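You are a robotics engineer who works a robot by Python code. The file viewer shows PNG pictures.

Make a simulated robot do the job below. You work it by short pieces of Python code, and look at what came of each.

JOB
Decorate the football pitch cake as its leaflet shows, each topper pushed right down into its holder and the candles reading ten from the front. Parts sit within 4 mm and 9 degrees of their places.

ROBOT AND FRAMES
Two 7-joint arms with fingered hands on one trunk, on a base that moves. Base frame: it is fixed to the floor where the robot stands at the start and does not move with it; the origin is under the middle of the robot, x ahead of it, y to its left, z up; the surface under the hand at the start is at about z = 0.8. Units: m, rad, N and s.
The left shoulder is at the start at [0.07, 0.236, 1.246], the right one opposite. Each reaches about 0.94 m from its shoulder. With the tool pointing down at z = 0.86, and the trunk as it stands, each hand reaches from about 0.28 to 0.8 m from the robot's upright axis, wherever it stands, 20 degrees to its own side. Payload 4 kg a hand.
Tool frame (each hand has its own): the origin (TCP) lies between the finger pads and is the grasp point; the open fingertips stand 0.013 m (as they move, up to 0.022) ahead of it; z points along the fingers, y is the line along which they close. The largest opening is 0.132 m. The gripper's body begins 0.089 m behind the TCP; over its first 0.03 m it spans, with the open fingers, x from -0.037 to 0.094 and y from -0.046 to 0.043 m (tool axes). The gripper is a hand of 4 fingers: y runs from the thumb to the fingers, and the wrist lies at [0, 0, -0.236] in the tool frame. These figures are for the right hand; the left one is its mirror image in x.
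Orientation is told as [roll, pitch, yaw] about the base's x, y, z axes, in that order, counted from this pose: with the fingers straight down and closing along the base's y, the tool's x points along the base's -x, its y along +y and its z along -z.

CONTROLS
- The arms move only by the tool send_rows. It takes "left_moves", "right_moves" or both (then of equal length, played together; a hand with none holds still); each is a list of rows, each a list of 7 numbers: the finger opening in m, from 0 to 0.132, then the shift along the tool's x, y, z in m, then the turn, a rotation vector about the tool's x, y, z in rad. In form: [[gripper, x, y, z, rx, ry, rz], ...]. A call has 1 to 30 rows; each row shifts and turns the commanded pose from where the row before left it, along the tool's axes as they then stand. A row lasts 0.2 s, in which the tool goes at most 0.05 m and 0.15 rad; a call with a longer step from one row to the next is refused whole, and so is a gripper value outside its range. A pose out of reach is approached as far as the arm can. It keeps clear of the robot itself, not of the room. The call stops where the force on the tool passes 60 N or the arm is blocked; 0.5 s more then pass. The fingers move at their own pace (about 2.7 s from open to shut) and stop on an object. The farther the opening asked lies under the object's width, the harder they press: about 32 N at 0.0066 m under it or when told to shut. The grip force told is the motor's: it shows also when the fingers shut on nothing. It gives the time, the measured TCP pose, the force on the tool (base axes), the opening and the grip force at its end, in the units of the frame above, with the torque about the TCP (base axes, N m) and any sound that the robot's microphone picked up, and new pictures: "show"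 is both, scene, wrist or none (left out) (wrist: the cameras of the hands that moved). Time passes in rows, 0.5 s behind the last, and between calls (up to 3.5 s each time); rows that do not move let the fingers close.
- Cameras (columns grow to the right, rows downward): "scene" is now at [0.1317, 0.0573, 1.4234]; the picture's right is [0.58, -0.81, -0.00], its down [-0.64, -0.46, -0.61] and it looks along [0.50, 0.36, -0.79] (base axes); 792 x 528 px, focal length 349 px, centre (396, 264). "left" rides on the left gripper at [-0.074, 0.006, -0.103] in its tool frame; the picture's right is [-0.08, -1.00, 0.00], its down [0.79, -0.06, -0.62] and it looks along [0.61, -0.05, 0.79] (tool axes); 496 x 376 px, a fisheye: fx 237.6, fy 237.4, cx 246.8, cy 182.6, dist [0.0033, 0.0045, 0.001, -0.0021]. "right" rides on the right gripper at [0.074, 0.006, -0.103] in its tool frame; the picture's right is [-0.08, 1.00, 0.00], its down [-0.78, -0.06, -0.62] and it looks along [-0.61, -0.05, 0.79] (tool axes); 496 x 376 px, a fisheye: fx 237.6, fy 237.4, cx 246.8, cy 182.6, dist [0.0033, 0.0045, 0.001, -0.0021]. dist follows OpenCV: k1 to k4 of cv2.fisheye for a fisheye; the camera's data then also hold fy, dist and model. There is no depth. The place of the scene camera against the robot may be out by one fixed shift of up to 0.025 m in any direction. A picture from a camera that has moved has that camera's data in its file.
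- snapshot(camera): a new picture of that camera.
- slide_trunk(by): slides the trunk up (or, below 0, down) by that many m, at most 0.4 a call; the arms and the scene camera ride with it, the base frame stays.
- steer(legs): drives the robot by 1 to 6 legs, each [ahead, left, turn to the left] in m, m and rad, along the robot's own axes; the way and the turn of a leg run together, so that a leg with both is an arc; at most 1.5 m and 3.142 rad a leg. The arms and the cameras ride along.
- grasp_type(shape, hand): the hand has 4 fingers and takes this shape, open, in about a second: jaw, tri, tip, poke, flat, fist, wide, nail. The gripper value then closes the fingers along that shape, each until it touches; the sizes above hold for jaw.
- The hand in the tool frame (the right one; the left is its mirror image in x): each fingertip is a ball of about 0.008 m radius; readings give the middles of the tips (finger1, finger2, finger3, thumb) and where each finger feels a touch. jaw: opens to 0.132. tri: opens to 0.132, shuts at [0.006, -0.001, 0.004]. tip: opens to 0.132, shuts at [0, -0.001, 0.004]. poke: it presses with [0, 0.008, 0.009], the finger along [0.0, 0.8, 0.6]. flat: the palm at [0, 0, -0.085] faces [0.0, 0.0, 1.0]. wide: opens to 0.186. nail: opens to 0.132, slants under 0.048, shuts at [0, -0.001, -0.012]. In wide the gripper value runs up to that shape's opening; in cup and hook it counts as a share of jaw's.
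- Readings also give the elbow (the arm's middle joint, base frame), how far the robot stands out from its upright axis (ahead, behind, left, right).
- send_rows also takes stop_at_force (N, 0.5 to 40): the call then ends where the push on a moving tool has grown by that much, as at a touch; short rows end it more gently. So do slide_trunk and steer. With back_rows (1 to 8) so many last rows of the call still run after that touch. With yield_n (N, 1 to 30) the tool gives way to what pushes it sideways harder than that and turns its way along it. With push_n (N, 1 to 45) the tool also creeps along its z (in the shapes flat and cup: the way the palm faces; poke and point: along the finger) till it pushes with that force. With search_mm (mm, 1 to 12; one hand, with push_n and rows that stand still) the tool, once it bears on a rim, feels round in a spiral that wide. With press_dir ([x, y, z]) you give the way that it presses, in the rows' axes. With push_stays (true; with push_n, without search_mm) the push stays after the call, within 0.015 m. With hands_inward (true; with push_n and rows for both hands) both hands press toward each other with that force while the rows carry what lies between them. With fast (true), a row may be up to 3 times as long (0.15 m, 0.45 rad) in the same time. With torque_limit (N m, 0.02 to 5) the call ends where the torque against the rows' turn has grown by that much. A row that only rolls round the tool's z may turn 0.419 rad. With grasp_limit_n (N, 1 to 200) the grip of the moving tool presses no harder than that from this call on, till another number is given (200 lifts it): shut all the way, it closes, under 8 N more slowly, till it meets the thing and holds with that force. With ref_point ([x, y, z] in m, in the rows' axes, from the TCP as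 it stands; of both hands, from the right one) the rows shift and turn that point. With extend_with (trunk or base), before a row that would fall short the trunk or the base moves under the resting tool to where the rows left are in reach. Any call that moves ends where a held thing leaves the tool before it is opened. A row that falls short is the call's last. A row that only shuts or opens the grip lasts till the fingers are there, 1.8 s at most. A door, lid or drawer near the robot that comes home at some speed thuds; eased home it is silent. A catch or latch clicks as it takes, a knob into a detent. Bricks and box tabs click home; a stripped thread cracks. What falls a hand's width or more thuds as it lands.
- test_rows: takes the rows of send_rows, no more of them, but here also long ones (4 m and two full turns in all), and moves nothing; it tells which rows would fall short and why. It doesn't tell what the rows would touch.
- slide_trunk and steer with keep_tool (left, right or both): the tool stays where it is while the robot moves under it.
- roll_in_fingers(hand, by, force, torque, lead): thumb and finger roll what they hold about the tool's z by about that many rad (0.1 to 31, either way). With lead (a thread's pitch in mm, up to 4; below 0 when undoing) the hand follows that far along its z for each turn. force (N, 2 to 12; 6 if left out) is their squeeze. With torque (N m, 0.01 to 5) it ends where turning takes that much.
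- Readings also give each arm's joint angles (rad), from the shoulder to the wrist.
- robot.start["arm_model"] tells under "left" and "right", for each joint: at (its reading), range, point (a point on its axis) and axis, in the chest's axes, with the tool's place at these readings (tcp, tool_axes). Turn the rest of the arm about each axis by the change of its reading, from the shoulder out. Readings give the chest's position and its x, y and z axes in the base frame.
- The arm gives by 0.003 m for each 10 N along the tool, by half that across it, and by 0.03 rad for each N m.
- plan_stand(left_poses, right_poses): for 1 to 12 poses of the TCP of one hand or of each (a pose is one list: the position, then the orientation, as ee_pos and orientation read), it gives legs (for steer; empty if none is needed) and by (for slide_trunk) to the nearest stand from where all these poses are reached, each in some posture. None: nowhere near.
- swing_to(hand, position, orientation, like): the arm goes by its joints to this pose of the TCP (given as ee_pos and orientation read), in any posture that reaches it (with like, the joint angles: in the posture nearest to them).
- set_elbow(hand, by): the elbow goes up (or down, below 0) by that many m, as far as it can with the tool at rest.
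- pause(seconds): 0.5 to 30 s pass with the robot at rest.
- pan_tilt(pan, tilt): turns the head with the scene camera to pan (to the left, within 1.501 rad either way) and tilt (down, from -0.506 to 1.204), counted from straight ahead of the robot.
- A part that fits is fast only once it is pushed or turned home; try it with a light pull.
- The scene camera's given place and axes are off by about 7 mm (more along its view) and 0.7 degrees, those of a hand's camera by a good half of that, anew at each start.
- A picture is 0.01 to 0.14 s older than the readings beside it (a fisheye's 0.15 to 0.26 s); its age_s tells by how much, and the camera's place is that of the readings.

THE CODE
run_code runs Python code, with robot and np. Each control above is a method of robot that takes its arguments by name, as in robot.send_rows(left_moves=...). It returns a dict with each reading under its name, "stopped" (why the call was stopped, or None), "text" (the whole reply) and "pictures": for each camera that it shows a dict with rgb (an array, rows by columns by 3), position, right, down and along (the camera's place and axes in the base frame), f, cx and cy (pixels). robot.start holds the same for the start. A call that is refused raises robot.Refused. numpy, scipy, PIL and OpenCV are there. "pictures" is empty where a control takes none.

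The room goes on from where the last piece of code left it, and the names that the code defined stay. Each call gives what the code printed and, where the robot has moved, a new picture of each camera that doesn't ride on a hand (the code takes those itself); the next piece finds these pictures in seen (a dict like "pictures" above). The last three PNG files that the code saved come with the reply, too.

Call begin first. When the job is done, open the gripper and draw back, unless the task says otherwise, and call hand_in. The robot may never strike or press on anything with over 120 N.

Request:
begin()

```text
The code runs in /workdir/runs/start0.
clock: 0.0
left_ee_pos: [0.3651, 0.4261, 1.132]
left_orientation: [-0.002, 0.002, 0.0]
left_ft_force: [0.1, -1.2, -1.0]
left_wrist_torque: [0.03, -0.02, 0.01]
left_finger_gap: 0.132
left_grip_force: 0.2
left_shape: jaw
left_fingertips: [[-0.0235, 0.0743, 0.005], [0.0002, 0.0737, 0.0049], [0.0232, 0.0742, 0.0049], [0.0002, -0.0764, 0.0037]]
left_joint angles: [0.112, 2.244, 0.099, 2.169, -1.319, 0.663, -2.459]
left_elbow: [0.0768, 0.5015, 1.4686]
right_ee_pos: [0.4092, -0.0319, 1.0822]
right_orientation: [0.0, 0.003, 0.001]
right_ft_force: [0.6, -0.1, 0.7]
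right_wrist_torque: [0.01, -0.01, 0.01]
right_finger_gap: 0.1318
right_grip_force: 0.0
right_shape: jaw
right_fingertips: [[0.023, 0.0737, 0.0053], [-0.0005, 0.0736, 0.0058], [-0.0233, 0.0743, 0.0057], [0.0004, -0.0747, 0.0035]]
right_joint angles: [2.056, 0.337, -1.62, 2.035, -1.461, 0.457, 1.714]
right_elbow: [0.3712, -0.3219, 1.4001]
trunk travel left (down, up): [-0.725, 0.215]
robot x, y, heading: [-0.0005, 0.0002, -0.001]
stands out: [0.464, 0.288, 0.592, 0.377]
chest position: [0.0034, 0.0012, 1.2456]
chest axes: [[1.0, 0.0, -0.0026], [0.0, 1.0, -0.0013], [0.0026, 0.0013, 1.0]]
head pan, tilt: [0.618, 0.906]
at 0 s; pictures: scene
```

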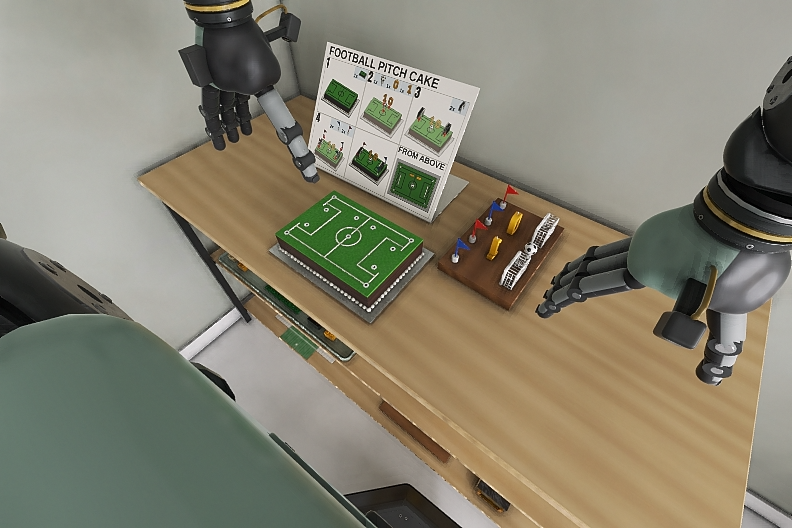

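```python
from PIL import Image
import json
print(robot.start.keys())
for k,v in robot.start.items():
    if k not in('pictures','text'): print(k, v)
print([m for m in dir(robot) if not m.startswith('_')])
P={}
for c in ['scene','left','right']:
    r=robot.snapshot(camera=c)
    P[c]=r['pictures'][c]
    print({k:v for k,v in P[c].items() if k!='rgb'})
im=Image.fromarray(P['scene']['rgb'])
im.crop((250,30,590,340)).resize((1360,1240),Image.LANCZOS).save('a.png')
Image.fromarray(P['left']['rgb']).resize((992,752),Image.LANCZOS).save('l.png')
Image.fromarray(P['right']['rgb']).resize((992,752),Image.LANCZOS).save('r.png')
```

```text
dict_keys(['stopped', 'text', 'clock', 'left_ee_pos', 'left_orientation', 'left_ft_force', 'left_wrist_torque', 'left_finger_gap', 'left_grip_force', 'left_shape', 'left_fingertips', 'left_joint angles', 'left_elbow', 'right_ee_pos', 'right_orientation', 'right_ft_force', 'right_wrist_torque', 'right_finger_gap', 'right_grip_force', 'right_shape', 'right_fingertips', 'right_joint angles', 'right_elbow', 'trunk travel left (down, up)', 'robot x, y, heading', 'stands out', 'chest position', 'chest axes', 'head pan, tilt', 'pictures', 'arm_model'])
stopped None
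clock 0.0
left_ee_pos [0.3651, 0.4261, 1.132]
left_orientation [-0.002, 0.002, 0.0]
left_ft_force [0.1, -1.2, -1.0]
left_wrist_torque [0.03, -0.02, 0.01]
left_finger_gap 0.132
left_grip_force 0.2
left_shape jaw
left_fingertips [[-0.0235, 0.0743, 0.005], [0.0002, 0.0737, 0.0049], [0.0232, 0.0742, 0.0049], [0.0002, -0.0764, 0.0037]]
left_joint angles [0.112, 2.244, 0.099, 2.169, -1.319, 0.663, -2.459]
left_elbow [0.0768, 0.5015, 1.4686]
right_ee_pos [0.4092, -0.0319, 1.0822]
right_orientation [0.0, 0.003, 0.001]
right_ft_force [0.6, -0.1, 0.7]
right_wrist_torque [0.01, -0.01, 0.01]
right_finger_gap 0.1318
right_grip_force 0.0
right_shape jaw
right_fingertips [[0.023, 0.0737, 0.0053], [-0.0005, 0.0736, 0.0058], [-0.0233, 0.0743, 0.0057], [0.0004, -0.0747, 0.0035]]
right_joint angles [2.056, 0.337, -1.62, 2.035, -1.461, 0.457, 1.714]
right_elbow [0.3712, -0.3219, 1.4001]
trunk travel left (down, up) [-0.725, 0.215]
robot x, y, heading [-0.0005, 0.0002, -0.001]
stands out [0.464, 0.288, 0.592, 0.377]
chest position [0.0034, 0.0012, 1.2456]
chest axes [[1.0, 0.0, -0.0026], [0.0, 1.0, -0.0013], [0.0026, 0.0013, 1.0]]
head pan, tilt [0.618, 0.906]
arm_model {'left': {'at': [0.111, 2.24362, 0.09913, 2.16927, -1.31964, 0.66375, -2.45987], 'range': [[-1.15192, 2.96706], [-0.40143, 2.56563], [-2.56563, 2.56563], [0.03491, 2.51327], [-1.46608, 1.46608], [-2.00713, 2.00713], [-3.00197, 3.00197]], 'point': [[0.0667, 0.1606, 0.0007], [0.0667, 0.2338, 0.0008], [0.0594, 0.3152, 0.0654], [0.0729, 0.5032, 0.2222], [0.3264, 0.3848, 0.1876], [0.3572, 0.4224, 0.126], [0.3574, 0.4225, 0.071]], 'axis': [[0.0, -1.0, -0.0013], [0.9936, -0.0001, 0.1133], [0.0706, -0.7812, -0.6203], [0.1865, 0.6212, -0.7611], [-0.4937, -0.6105, -0.6193], [-0.7764, 0.6302, -0.0023], [-0.0043, -0.0017, 1.0]], 'slides':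 [False, False, False, False, False, False, False], 'tcp': [0.3582, 0.4228, -0.1104], 'tool_axes': [[-1.0, 0.0, -0.0043], [0.0, 1.0, 0.0017], [0.0043, 0.0017, -1.0]]}, 'right': {'at': [2.05582, 0.3365, -1.62001, 2.0354, -1.45997, 0.45763, 1.71374], 'range': [[-1.15192, 2.96706], [-0.40143, 2.56563], [-2.56563, 2.56563], [0.03491, 2.51327], [-1.46608, 1.46608], [-2.00713, 2.00713], [-3.00197, 3.00197]], 'point': [[0.0667, -0.1639, 0.0002], [0.0667, -0.2372, 0.0001], [0.1536, -0.2716, 0.0462], [0.3663, -0.3225, 0.1571], [0.3682, -0.0409, 0.1438], [0.4028, -0.0358, 0.0735], [0.4029, -0.0357, 0.0185]], 'axis': [[0.0, -1.0, -0.0013], [0.4685, 0.0012, -0.8834], [0.8339, -0.3308, 0.4418], [-0.4536, 0.0453, 0.8901], [0.8864, 0.1266, 0.4453], [-0.142, 0.9899, 0.0014], [0.0036, 0.0019, -1.0]], 'slides': [False, False, False, False, False, False, False], 'tcp': [0.4036, -0.0354, -0.1629], 'tool_axes': [[-1.0, 0.0004, -0.0036], [0.0004, 1.0, 0.0019], [0.0036, 0.0019, -1.0]]}}
['Refused', 'start']
{'position': array([0.1317, 0.0573, 1.4234]), 'right': array([ 5.797e-01, -8.148e-01, -4.000e-04]), 'down': array([-0.643 , -0.4572, -0.6144]), 'along': array([ 0.5004,  0.3565, -0.789 ]), 'f': 348.7, 'cx': 396.0, 'cy': 264.0, 'age_s': 0.04}
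{'position': array([0.4386, 0.4325, 1.2344]), 'right': array([ 0.0784, -0.9969,  0.0012]), 'down': array([-0.7846, -0.061 ,  0.617 ]), 'along': array([-0.615 , -0.0494, -0.787 ]), 'f': 237.6, 'cx': 246.8, 'cy': 182.6, 'fy': 237.4, 'dist': array([ 0.0033,  0.0045,  0.001 , -0.0021]), 'model': 'fisheye', 'age_s': 0.237}
{'position': array([ 0.3349, -0.0264,  1.1844]), 'right': array([7.84e-02, 9.97e-01, 5.00e-04]), 'down': array([ 0.7859, -0.0621,  0.6153]), 'along': array([ 0.6134, -0.0479, -0.7883]), 'f': 237.6, 'cx': 246.8, 'cy': 182.6, 'fy': 237.4, 'dist': array([ 0.0033,  0.0045,  0.001 , -0.0021]), 'model': 'fisheye', 'age_s': 0.218}
at 0 s; pictures: a.png, l.png, r.png
```

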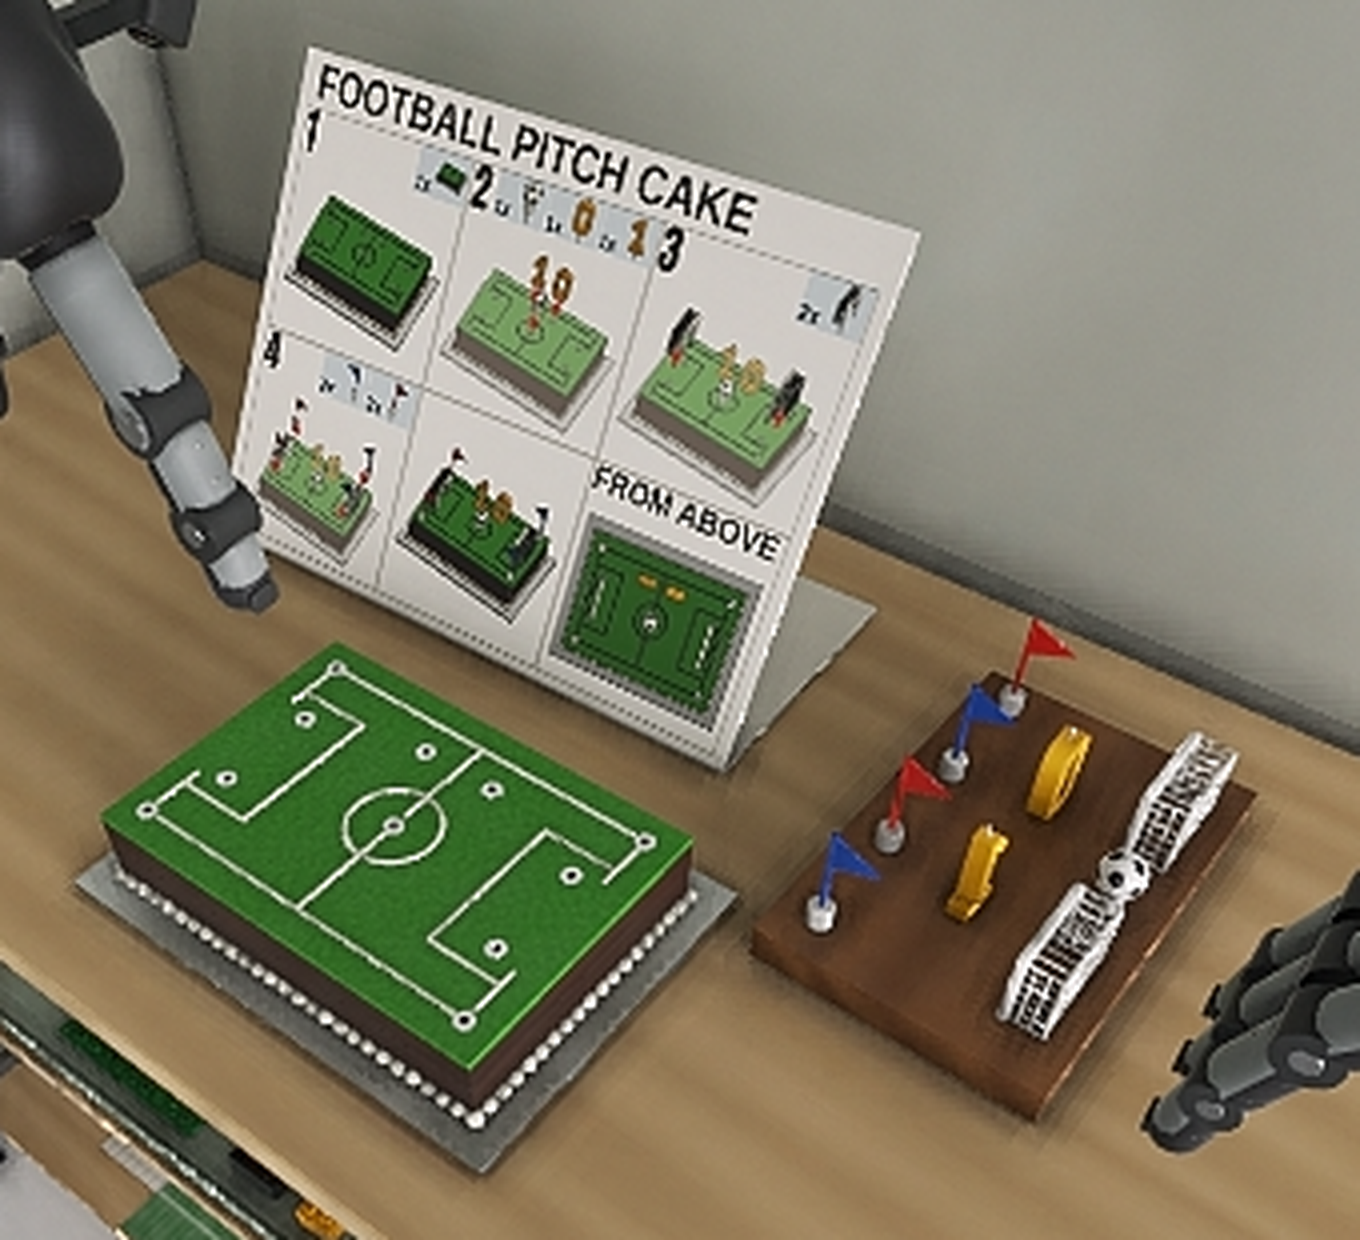

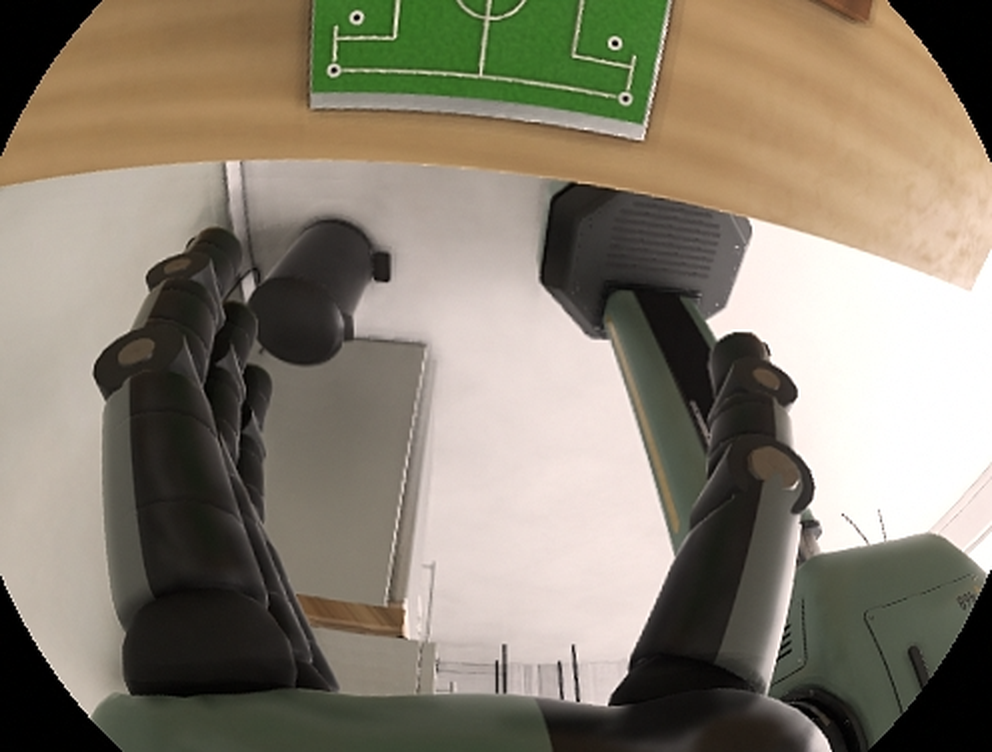

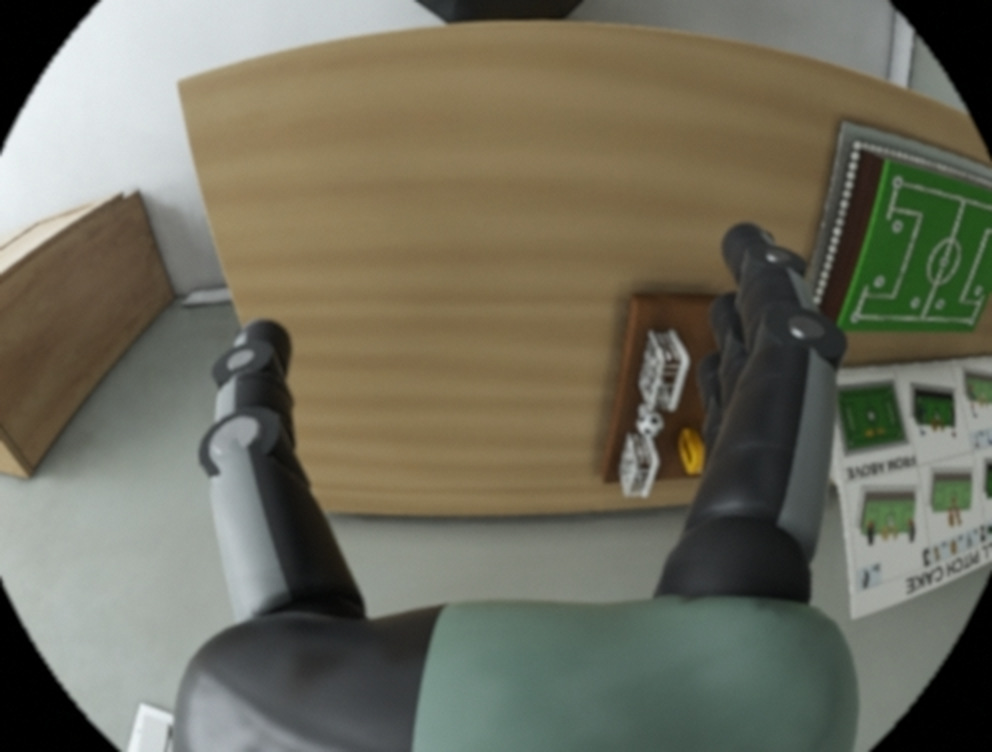

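```python
import cv2
from scipy.spatial.transform import Rotation as Rot
np.set_printoptions(precision=4,suppress=True,linewidth=150)
R0=np.diag([-1.,1.,-1.])
def ori2R(o): return Rot.from_euler('xyz',o).as_matrix()@R0
def R2ori(R): return Rot.from_matrix(R@R0.T).as_euler('xyz')
def camR(p): 
    M=np.stack([p['right'],p['down'],p['along']],1)
    u,s,vt=np.linalg.svd(M); return u@vt
def ray_c(p,u,v):
    if p.get('model')=='fisheye':
        x=(u-p['cx'])/p['f']; y=(v-p['cy'])/p['fy']; td=np.hypot(x,y); t=td; k=p['dist']
        for i in range(10):
            t=td/(1+k[0]*t**2+k[1]*t**4+k[2]*t**6+k[3]*t**8)
        s=np.sin(t)/max(td,1e-9)
        return np.array([x*s,y*s,np.cos(t)])
    d=np.array([(u-p['cx'])/p['f'],(v-p['cy'])/p['f'],1]); return d/np.linalg.norm(d)
def ray(p,u,v): return camR(p)@ray_c(p,u,v)
def onz(p,u,v,z):
    d=ray(p,u,v); o=np.array(p['position']); return o+d*(z-o[2])/d[2]
def proj_c(p,c):
    c=np.atleast_2d(c)
    if p.get('model')=='fisheye':
        r=np.hypot(c[:,0],c[:,1]); t=np.arctan2(r,c[:,2]); k=p['dist']
        td=t*(1+k[0]*t**2+k[1]*t**4+k[2]*t**6+k[3]*t**8)/np.maximum(r,1e-9)
        return np.stack([p['cx']+p['f']*td*c[:,0],p['cy']+p['fy']*td*c[:,1]],1)
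    return np.stack([p['cx']+p['f']*c[:,0]/c[:,2],p['cy']+p['f']*c[:,1]/c[:,2]],1)
def proj(p,X):
    return proj_c(p,(np.atleast_2d(X)-p['position'])@camR(p))
def tri(obs):
    A=np.zeros((3,3));b=np.zeros(3)
    for p,u,v in obs:
        d=ray(p,u,v);M=np.eye(3)-np.outer(d,d);A+=M;b+=M@p['position']
    X=np.linalg.solve(A,b)
    return X,[np.round(proj(p,X)[0]-[u,v],1) for p,u,v in obs]
s=P['scene']
def c4(x,y): return (250+x/4,30+y/4)
print('cake corner hole FL',tri([(s,*c4(147,809)),(P['left'],334/2,70/2)]))
print('cake corner hole FR',tri([(s,*c4(464,1020)),(P['left'],626/2,98/2),(P['right'],898/2,184/2)]))
for n,q in dict(boardFL=(76,885),boardFR=(484,1172),boardBR=(738,897),leafBR=(722,770),leafbase=(877,608),trayFR=(1035,1120),trayFL=(752,955)).items():
    print(n,onz(s,*c4(*q),0.8))
for n,q in dict(tabFL=(138,178),tabBL=(300,96)).items(): print(n,onz(s,*q,0.8))
print('leaf top R',tri([(s,*c4(920,235)),(P['right'],853/2,617/2)]))
print('ball',tri([(s,*c4(1122,873)),(P['right'],650/2,424/2)]))
print('tray FR top',tri([(s,*c4(1040,1100)),(P['right'],634/2,296/2)]))
```

```text
cake corner hole FL (array([0.4195, 0.5516, 0.8667]), [array([1., 0.]), array([-1.,  1.])])
cake corner hole FR (array([0.4148, 0.3282, 0.8556]), [array([1.4, 0.8]), array([-0.4, -1.3]), array([ 1.5, -0.8])])
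boardFL [0.3861 0.6023 0.8   ]
boardFR [0.3761 0.2929 0.8   ]
boardBR [0.6021 0.2829 0.8   ]
leafBR [0.684  0.3449 0.8   ]
leafbase [0.8797 0.3405 0.8   ]
trayFR [0.5637 0.0807 0.8   ]
trayFL [0.5707 0.2544 0.8   ]
tabFL [0.3568 1.1063 0.8   ]
tabBL [0.9546 1.0705 0.8   ]
leaf top R (array([0.8406, 0.3495, 1.0629]), [array([-2.8,  2.7]), array([-1.2,  2.9])])
ball (array([0.6778, 0.1038, 0.864 ]), [array([-1.5,  2.1]), array([-0.2,  2.6])])
tray FR top (array([0.542 , 0.0801, 0.8408]), [array([-0.3,  2.3]), array([1.1, 2.4])])
at 0 s; pictures: none, as the robot has not moved
```

```python
S={'last':robot.start}
def upd(r):
    if 'left_ee_pos' in r: S['last']=r
    return r
def pose(h='left'):
    r=S['last']; return np.array(r[h+'_ee_pos']),ori2R(r[h+'_orientation'])
GR={'left':0.132,'right':0.132}
def mkrows(p0,Ra,p1,Rb,g,step=0.04,astep=0.12,nmin=1):
    rv=Rot.from_matrix(Ra.T@Rb).as_rotvec()
    n=int(max(nmin,np.ceil(np.linalg.norm(p1-p0)/step),np.ceil(np.linalg.norm(rv)/astep)))
    rows=[];R=Ra.copy();dR=Rot.from_rotvec(rv/n).as_matrix()
    for i in range(n):
        rows.append([float(g)]+[float(x) for x in R.T@((p1-p0)/n)]+[float(x) for x in rv/n]);R=R@dR
    return rows
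def brief(r,h='left'):
    print(f"t={r['clock']} stop={r['stopped']} pos={r[h+'_ee_pos']} ori={r[h+'_orientation']} F={r[h+'_ft_force']} T={r[h+'_wrist_torque']} gap={r[h+'_finger_gap']} gf={r[h+'_grip_force']}")
def goto(p1,Rb=None,h='left',g=None,step=0.04,astep=0.12,test=False,quiet=False,**kw):
    p0,Ra=pose(h)
    if Rb is None: Rb=Ra
    if g is None: g=GR[h]
    rows=mkrows(p0,Ra,np.array(p1,float),Rb,g,step,astep)
    if test:
        r=robot.test_rows(**{h+'_moves':rows[:30]}); print(r['text']); return r
    GR[h]=g
    for i in range(0,len(rows),30):
        r=upd(robot.send_rows(**{h+'_moves':rows[i:i+30]},**kw))
        if r['stopped']: break
    if not quiet: brief(r,h)
    return r
def snap(c='left'):
    r=robot.snapshot(camera=c); p=dict(r['pictures'][c])
    if c!='scene': p['tp'],p['tR']=pose(c)
    return p
def save(p,name,box=None,k=2,rot=0):
    im=Image.fromarray(p['rgb'] if isinstance(p,dict) else p)
    if box: im=im.crop(box)
    im=im.resize((int(im.width*k),int(im.height*k)),Image.LANCZOS)
    if rot: im=im.rotate(rot,expand=True)
    im.save(name)
CAML=np.array([-0.074,0.006,-0.103])
print(onz(s,*c4(312,47),1.05),onz(s,*c4(920,235),1.05))
Rv=ori2R([0,-1.2,0])
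tp=np.array([0.53,0.51,1.10])-Rv@CAML
print(tp)
goto(tp,Rv,test=True)
```

```text
[0.8809 0.8155 1.05  ] [0.8806 0.3605 1.05  ]
[0.5992 0.504  0.9937]
every row is in reach
left fingertips at the last pose, as now bent (base frame): [[0.61, 0.577, 1.015], [0.602, 0.577, 0.994], [0.594, 0.577, 0.972], [0.601, 0.427, 0.994]]
at 0 s; pictures: scene
```

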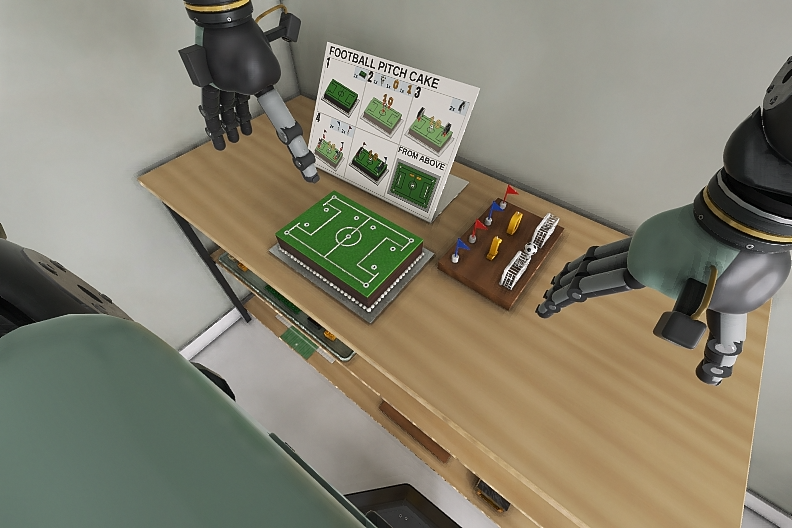

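```python
Rv=ori2R([0,-1.4,0])
tp=np.array([0.52,0.55,1.12])-Rv@CAML
print(tp)
goto(tp,Rv)
L1=snap(); save(L1,'l.png',k=3)
```

```text
[0.6089 0.544  1.0296]
t=4.2 stop=None pos=[0.6055, 0.5425, 1.0299] ori=[0.015, -1.401, -0.015] F=[0.6, 0.5, -0.4] T=[0.03, -0.02, -0.03] gap=0.132 gf=0.2
at 4 s; pictures: scene, l.png
```

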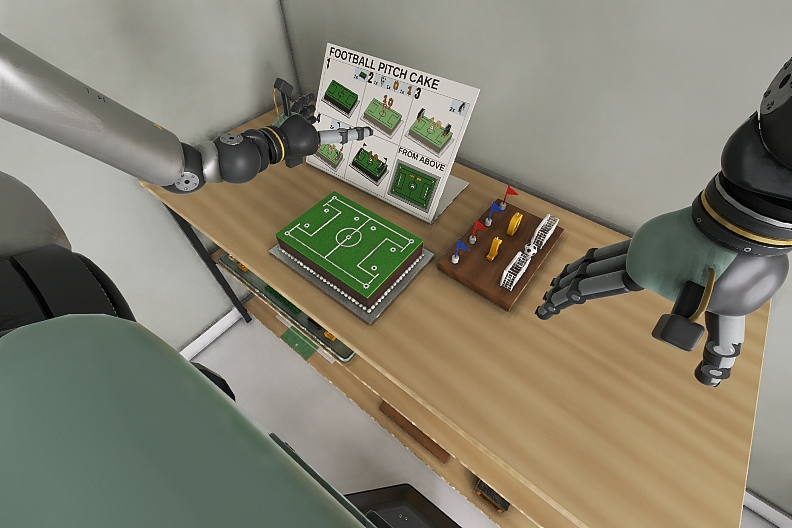

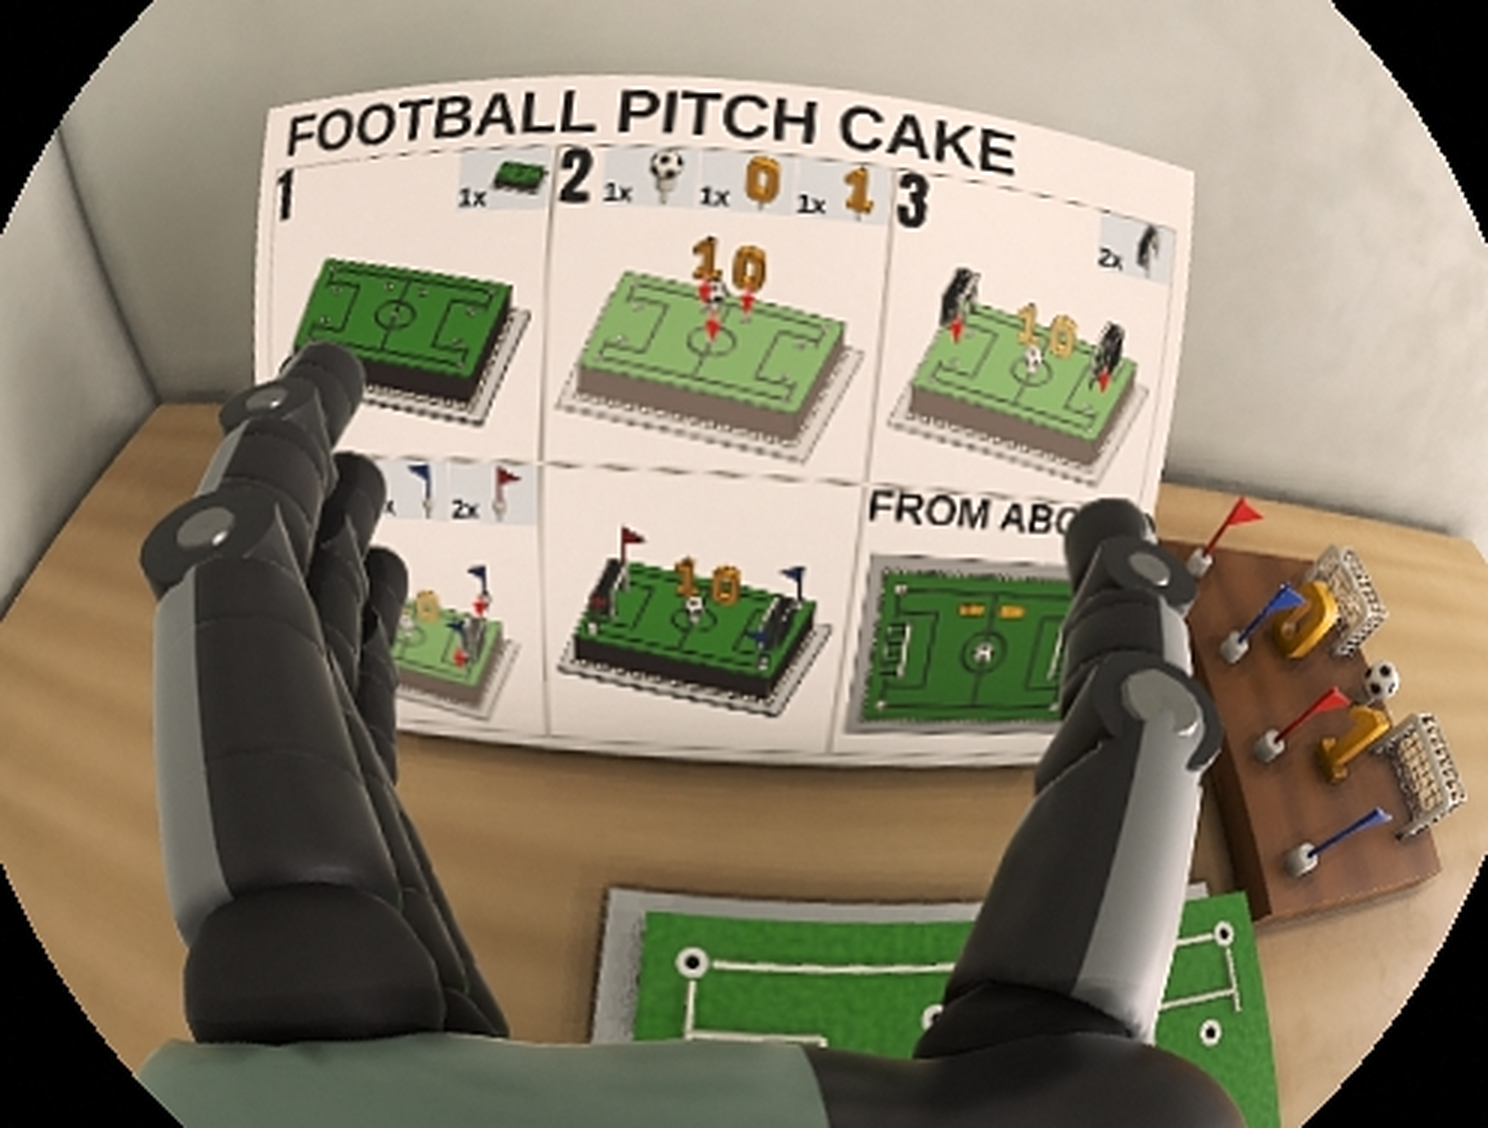

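```python
TL=tri([(s,*c4(312,47)),(L1,270/3,108/3)]);TR=tri([(s,*c4(920,235)),(L1,1194/3,171/3)])
print(TL,TR)
B1=tri([(s,*c4(537,667)),(L1,830/3,752/3)]);B2=tri([(s,*c4(378,592)),(L1,550/3,738/3)]);print(B1,B2)
M1=tri([(s,*c4(597,457)),(L1,865/3,485/3)]);M2=tri([(s,*c4(420,391)),(L1,542/3,463/3)]);print(M1,M2)
pts=np.array([x[0] for x in(TL,TR,B1,B2,M1,M2)]);c=pts.mean(0);n=np.linalg.svd(pts-c)[2][2];n*=np.sign(n[2]);print(c,n,(pts-c)@n)
LC,LN=c,n
def onplane(p,u,v,c,n):
    d=ray(p,u,v);o=p['position'];return o+d*((c-o)@n)/(d@n)
for nm,q in dict(p2=(715,330),p3=(1030,350),p5=(695,620),p6=(985,650),p4=(410,620)).items(): print(nm,onplane(L1,q[0]/3,q[1]/3,LC,LN))
```

```text
(array([0.8551, 0.7888, 1.0626]), [array([0.2, 0.2]), array([-0.3, -0.1])]) (array([0.8257, 0.3377, 1.072 ]), [array([-0.2,  2.7]), array([-0.3, -3.4])])
(array([0.6724, 0.4837, 0.8181]), [array([-1.3,  1.1]), array([ 1.2, -2.8])]) (array([0.67  , 0.6165, 0.8198]), [array([-1.4,  0.8]), array([ 1.7, -2.4])])
(array([0.7409, 0.4847, 0.931 ]), [array([-1.1,  2.4]), array([ 0.7, -4.9])]) (array([0.7373, 0.6191, 0.9323]), [array([-0.7,  1.4]), array([ 0.5, -3. ])])
[0.7502 0.5551 0.9393] [-0.8253  0.0524  0.5622] [-0.005   0.0009 -0.0077  0.0023 -0.0006  0.0101]
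p2 [0.7732 0.5518 0.9733]
p3 [0.7705 0.4183 0.9818]
p5 [0.7034 0.5527 0.8708]
p6 [0.6945 0.4207 0.8699]
p4 [0.702  0.6894 0.8559]
at 4 s; pictures: none, as the robot has not moved
```

```python
import time
def rect(p,c,ex,ey,w,h,res=0.0002):
    xs=(np.arange(int(w/res))-w/res/2)*res; ys=(np.arange(int(h/res))-h/res/2)*res
    X=c[None,None]+xs[None,:,None]*ex+ys[:,None,None]*ey
    uv=proj(p,X.reshape(-1,3)).reshape(len(ys),len(xs),2).astype(np.float32)
    return cv2.remap(p['rgb'],uv[...,0],uv[...,1],cv2.INTER_CUBIC)
ex=np.cross([0,0,1],LN);ex/=np.linalg.norm(ex);ey=np.cross(ex,LN);print(ex,ey)
Rv=ori2R([0,-1.4,0])
LP={}
for nm,c in dict(p6=[0.6945,0.4207,0.87],p5=[0.7034,0.5527,0.87],p4=[0.71,0.689,0.87]).items():
    c=np.array(c)
    goto(c+0.20*np.array([-0.65,0,0.76])-Rv@CAML,Rv,step=0.025)
    robot.pause(seconds=0.5)
    LP[nm]=snap(); Image.fromarray(rect(LP[nm],c,ex,ey,0.19,0.17,0.00018)).save(nm+'.png')
```

```text
[-0.0633 -0.998   0.    ] [-0.5611  0.0356 -0.827 ]
t=5.7 stop=None pos=[0.6377, 0.4584, 0.9674] ori=[0.014, -1.402, -0.011] F=[0.1, -0.2, -0.3] T=[-0.04, 0.01, -0.03] gap=0.1321 gf=0.1
t=7.4 stop=None pos=[0.6411, 0.4686, 0.9637] ori=[-0.017, -1.392, 0.017] F=[0.4, 0.4, 0.1] T=[-0.01, 0.01, -0.01] gap=0.1321 gf=0.1
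t=8.8 stop=None pos=[0.645, 0.493, 0.9624] ori=[-0.017, -1.392, 0.017] F=[-0.8, 0.0, 0.3] T=[0.01, 0.02, 0.01] gap=0.1321 gf=0.0
at 9 s; pictures: scene, p6.png, p5.png, p4.png
```

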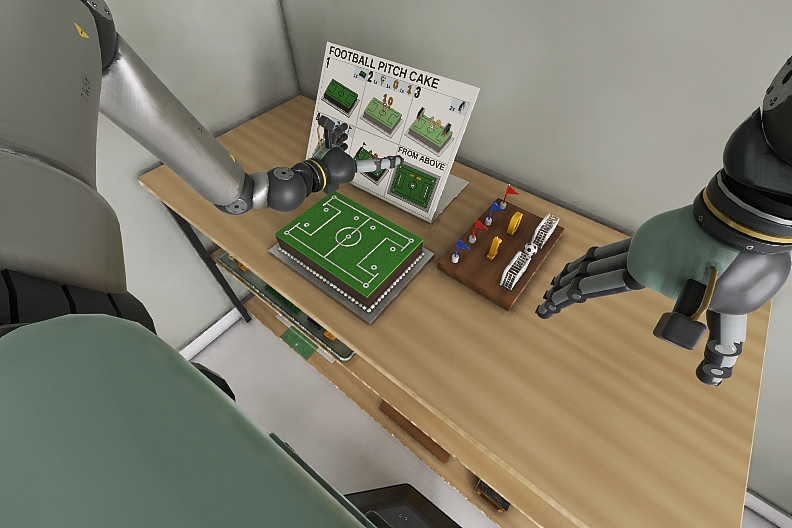

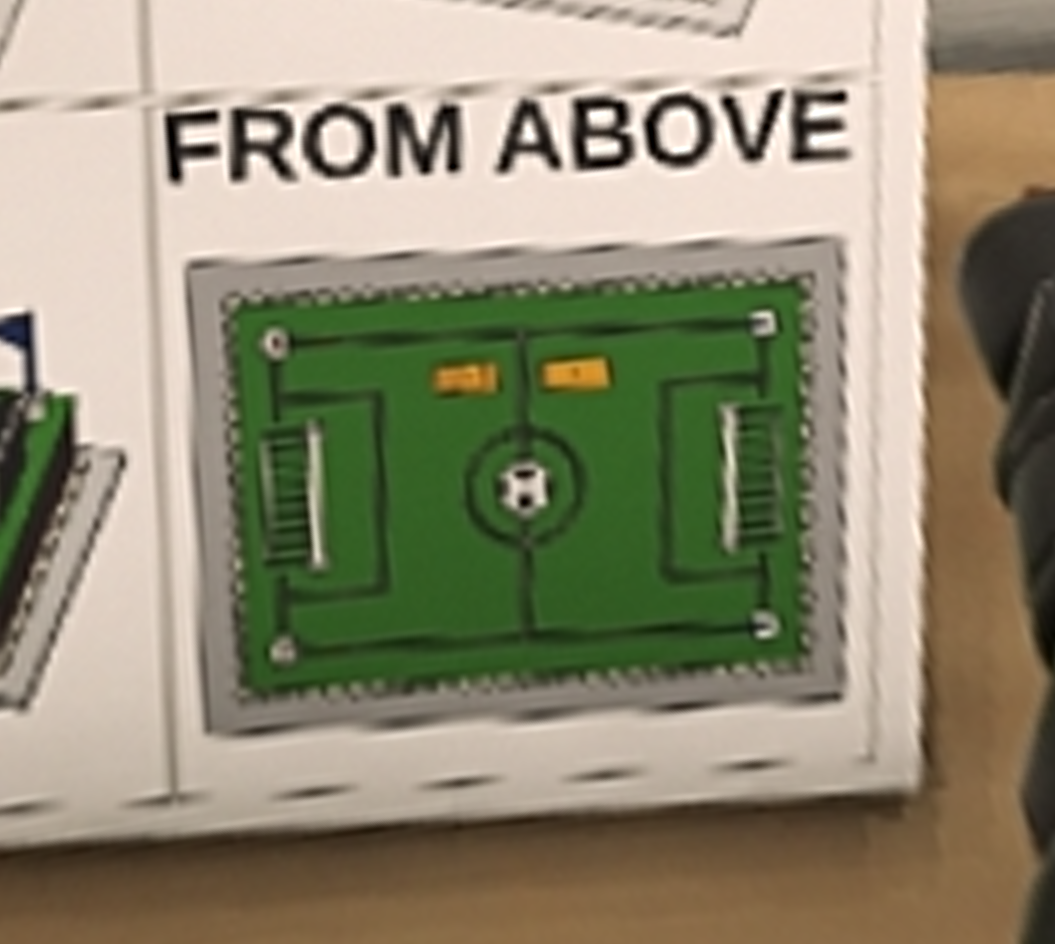

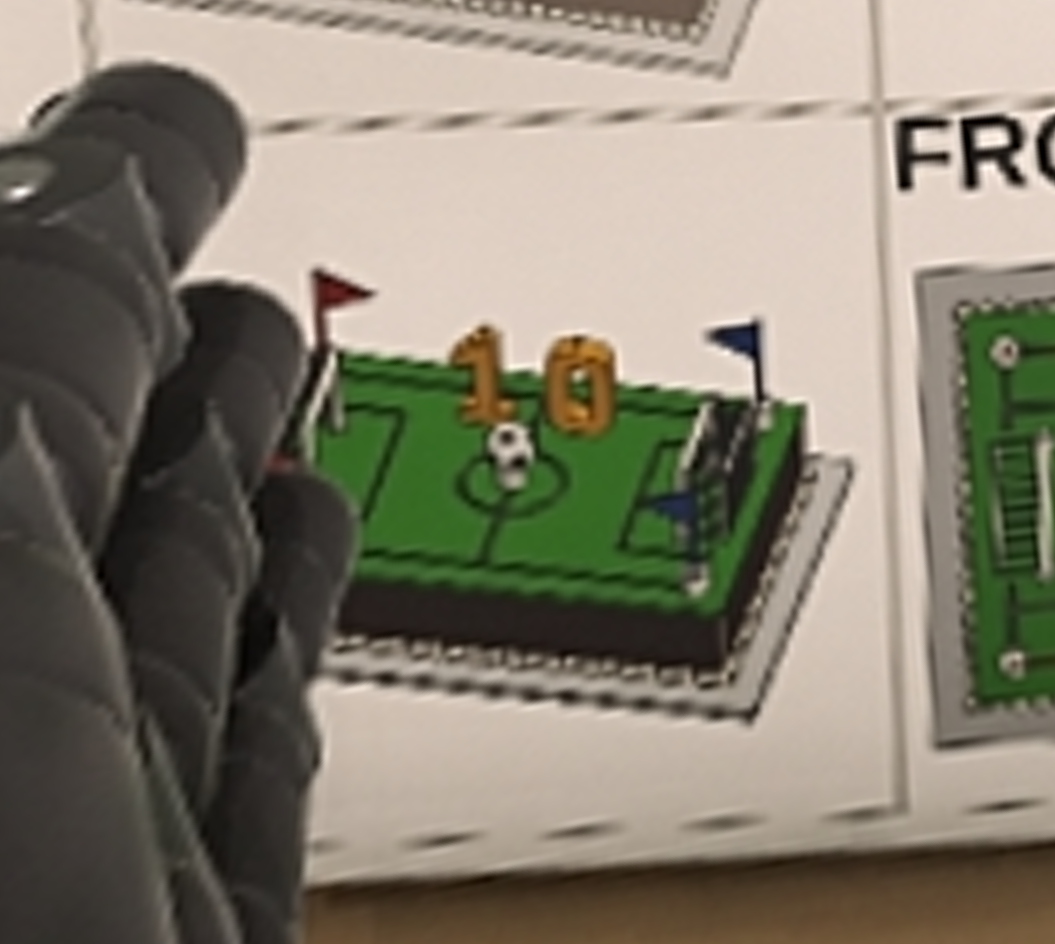

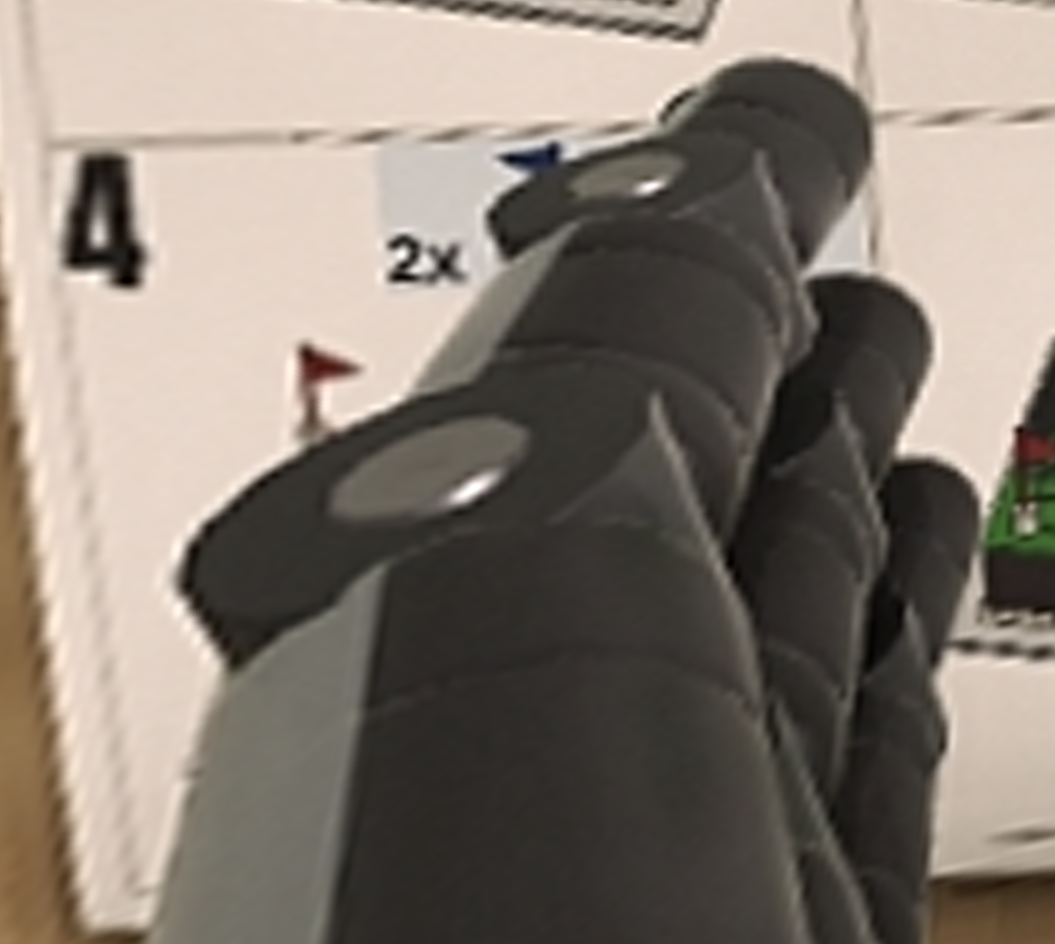

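```python
print(S['last']['text']); print([k for k in S['last']])
```

```text
clock: 8.8
left_ee_pos: [0.645, 0.493, 0.9624]
left_orientation: [-0.017, -1.392, 0.017]
left_ft_force: [-0.8, 0.0, 0.3]
left_wrist_torque: [0.01, 0.02, 0.01]
left_finger_gap: 0.1321
left_grip_force: 0.0
left_shape: jaw
left_fingertips: [[-0.0235, 0.0743, 0.005], [0.0002, 0.0737, 0.0049], [0.0232, 0.0742, 0.0049], [0.0002, -0.0764, 0.0037]]
left_joint angles: [-1.155, 2.142, -0.079, 1.719, 1.045, -0.543, -2.939]
left_elbow: [0.2523, 0.5267, 1.2904]
left hand out of reach, approached as far as the arm can: row 2 (row 2: joint 1 at its end (1 is at the shoulder); short by 0.023 m and 0.0 rad)
right_ee_pos: [0.4094, -0.0324, 1.082]
right_orientation: [-0.002, 0.005, 0.001]
right_ft_force: [-0.3, -0.2, -0.7]
right_wrist_torque: [-0.03, 0.0, -0.02]
right_finger_gap: 0.1318
right_grip_force: 0.1
right_shape: jaw
right_fingertips: [[0.023, 0.0737, 0.0053], [-0.0005, 0.0736, 0.0058], [-0.0233, 0.0743, 0.0057], [0.0004, -0.0747, 0.0035]]
right_joint angles: [2.056, 0.337, -1.62, 2.039, -1.461, 0.457, 1.716]
right_elbow: [0.3688, -0.3207, 1.4025]
left joints allow a turn about the tool's z of: [0.0, -5.934]
trunk travel left (down, up): [-0.725, 0.215]
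robot x, y, heading: [-0.0005, 0.0002, -0.001]
stands out: [0.664, 0.288, 0.603, 0.378]
chest position: [0.005, 0.0015, 1.2456]
chest axes: [[1.0, 0.0, -0.0033], [0.0, 1.0, -0.0013], [0.0033, 0.0013, 1.0]]
head pan, tilt: [0.618, 0.906]
['stopped', 'text', 'clock', 'left_ee_pos', 'left_orientation', 'left_ft_force', 'left_wrist_torque', 'left_finger_gap', 'left_grip_force', 'left_shape', 'left_fingertips', 'left_joint angles', 'left_elbow', 'left hand out of reach, approached as far as the arm can', 'right_ee_pos', 'right_orientation', 'right_ft_force', 'right_wrist_torque', 'right_finger_gap', 'right_grip_force', 'right_shape', 'right_fingertips', 'right_joint angles', 'right_elbow', "left joints allow a turn about the tool's z of", 'trunk travel left (down, up)', 'robot x, y, heading', 'stands out', 'chest position', 'chest axes', 'head pan, tilt', 'pictures']
at 9 s; pictures: none, as the robot has not moved
```

```python
from scipy.optimize import least_squares
AM=robot.start['arm_model']
def fk(q,h='left',full=False):
    m=AM[h];R=np.eye(3);t=np.zeros(3);pts=[]
    for i in range(7):
        a=np.array(m['axis'][i]);a=a/np.linalg.norm(a);p=np.array(m['point'][i])
        pts.append(R@p+t)
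        Ri=Rot.from_rotvec(a*(q[i]-m['at'][i])).as_matrix()
        t=t+R@(p-Ri@p);R=R@Ri
    Rt=R@np.array(m['tool_axes']).T;pt=R@np.array(m['tcp'])+t
    return (pt,Rt,np.array(pts)) if full else (pt,Rt)
def chest():
    r=S['last'];return np.array(r['chest position']),np.array(r['chest axes']).T
def ik(p,R,h='left',q0=None,ch=None,wmid=0.003):
    c,C=ch or chest();pl=C.T@(np.array(p)-c);Rl=C.T@R
    rg=np.array(AM[h]['range']);mid=rg.mean(1);hw=(rg[:,1]-rg[:,0])/2
    def f(q):
        a,b=fk(q,h);return np.r_[a-pl,0.3*Rot.from_matrix(b.T@Rl).as_rotvec(),wmid*((q-mid)/hw)**3]
    s_=least_squares(f,np.clip(q0,rg[:,0]+1e-3,rg[:,1]-1e-3),bounds=(rg[:,0],rg[:,1]),max_nfev=60)
    q=s_.x;return q,np.linalg.norm(s_.fun[:6]),np.min(np.minimum(q-rg[:,0],rg[:,1]-q))
def ikall(p,R,h='left',n=16,ch=None):
    rg=np.array(AM[h]['range']);out=[];rs=np.random.RandomState(0)
    for i in range(n):
        q,e,m=ik(p,R,h,rs.uniform(rg[:,0],rg[:,1]),ch)
        if e<0.002 and not any(np.abs(q-o[0]).max()<0.3 for o in out): out.append((q,e,m))
    return sorted(out,key=lambda o:-o[2])
c,C=chest();a,b=fk(S['last']['left_joint angles']);print(c+C@a,pose()[0],R2ori(C@b))
_goto=goto
def brief(r,h='left'):
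    print(f"t={r['clock']} stop={r['stopped']} pos={r[h+'_ee_pos']} ori={r[h+'_orientation']} F={r[h+'_ft_force']} T={r[h+'_wrist_torque']} gap={r[h+'_finger_gap']} gf={r[h+'_grip_force']} q={r[h+'_joint angles']}")
    std=set(robot.start.keys())
    for k in r:
        if k not in std and 'joints allow' not in k: print('   ',k,':',r[k])
goto([0.60,0.50,1.05])
for q,e,m in ikall([0.66,0.68,0.95],Rv): print(q,round(m,2),c+C@fk(q,full=True)[2][3])
```

```text
[0.6427 0.4921 0.9639] [0.645  0.493  0.9624] [-0.0106 -1.3936  0.0094]
t=10.8 stop=None pos=[0.5996, 0.5011, 1.0492] ori=[-0.015, -1.392, 0.017] F=[-0.1, 0.3, 0.4] T=[-0.01, -0.02, -0.01] gap=0.1321 gf=0.0 q=[-0.639, 2.175, -0.517, 1.986, 1.044, -0.494, -2.955]
[ 0.2642  0.6857  0.6301  1.0301 -0.8481  0.0169  1.8838] 0.62 [0.1631 0.4695 1.0042]
[ 1.3482  0.3551  1.9843  1.0929  0.6171 -1.4113 -0.9994] 0.58 [0.3768 0.3829 1.1637]
[ 0.9909  0.323   1.8781  0.9594 -1.0337 -1.2251  0.7017] 0.43 [0.334  0.3738 1.0625]
[ 1.0606  1.3354 -1.8697  1.0876  0.6397  0.1677 -2.9332] 0.07 [0.1633 0.5661 1.1841]
at 11 s; pictures: scene
```

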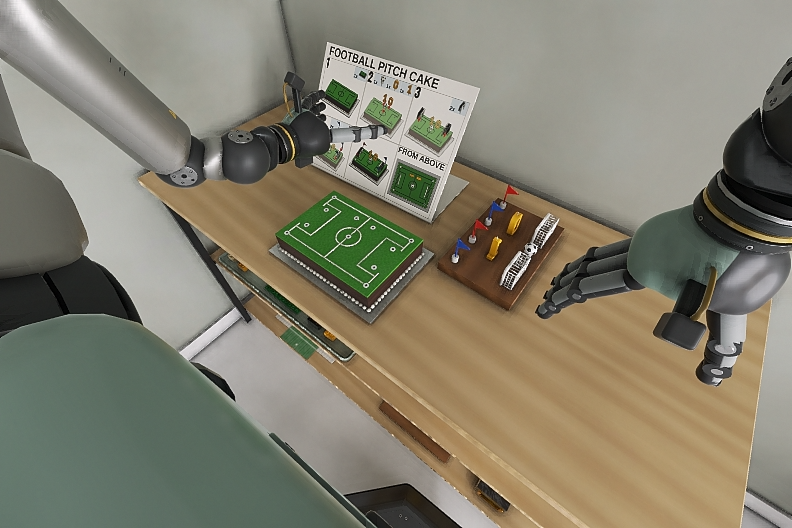

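```python
r=upd(robot.set_elbow(hand='left',by=-0.12)); brief(r); print(r['left_elbow'])
for nm,c in dict(p5=[0.7034,0.5527,0.87],p4=[0.71,0.689,0.87]).items():
    c=np.array(c)
    goto(c+0.21*np.array([-0.62,0,0.78])-Rv@CAML,Rv,step=0.025)
    robot.pause(seconds=0.5)
    LP[nm]=snap(); Image.fromarray(rect(LP[nm],c,ex,ey,0.19,0.17,0.00018)).save(nm+'.png')
```

```text
t=11.8 stop=None pos=[0.6003, 0.5, 1.0507] ori=[-0.015, -1.391, 0.017] F=[0.7, -0.8, 0.0] T=[0.0, 0.02, 0.0] gap=0.1321 gf=0.2 q=[-0.538, 2.07, -0.501, 1.997, 0.927, -0.447, -3.009]
    left hand out of reach, approached as far as the arm can : row 1
[0.1716, 0.5482, 1.3653]
t=13.5 stop=None pos=[0.6488, 0.5391, 0.962] ori=[-0.005, -1.401, 0.003] F=[0.6, -0.1, -0.7] T=[-0.03, -0.01, -0.03] gap=0.1321 gf=0.0 q=[-1.171, 2.028, 0.002, 1.6, 0.96, -0.4, -2.911]
    left hand out of reach, approached as far as the arm can : row 6 (row 6: joint 1 at its end (1 is at the shoulder); short by 0.022 m and 0.0 rad)
t=14.6 stop=None pos=[0.6502, 0.5439, 0.9638] ori=[0.001, -1.4, 0.001] F=[0.2, 0.2, 0.5] T=[-0.01, 0.02, -0.03] gap=0.1321 gf=0.1 q=[-1.168, 2.026, -0.002, 1.59, 0.958, -0.391, -2.901]
    left hand out of reach, approached as far as the arm can : row 1 (row 1: joint 1 at its end (1 is at the shoulder); short by 0.02 m and 0.0 rad)
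at 15 s; pictures: scene, p5.png, p4.png
```

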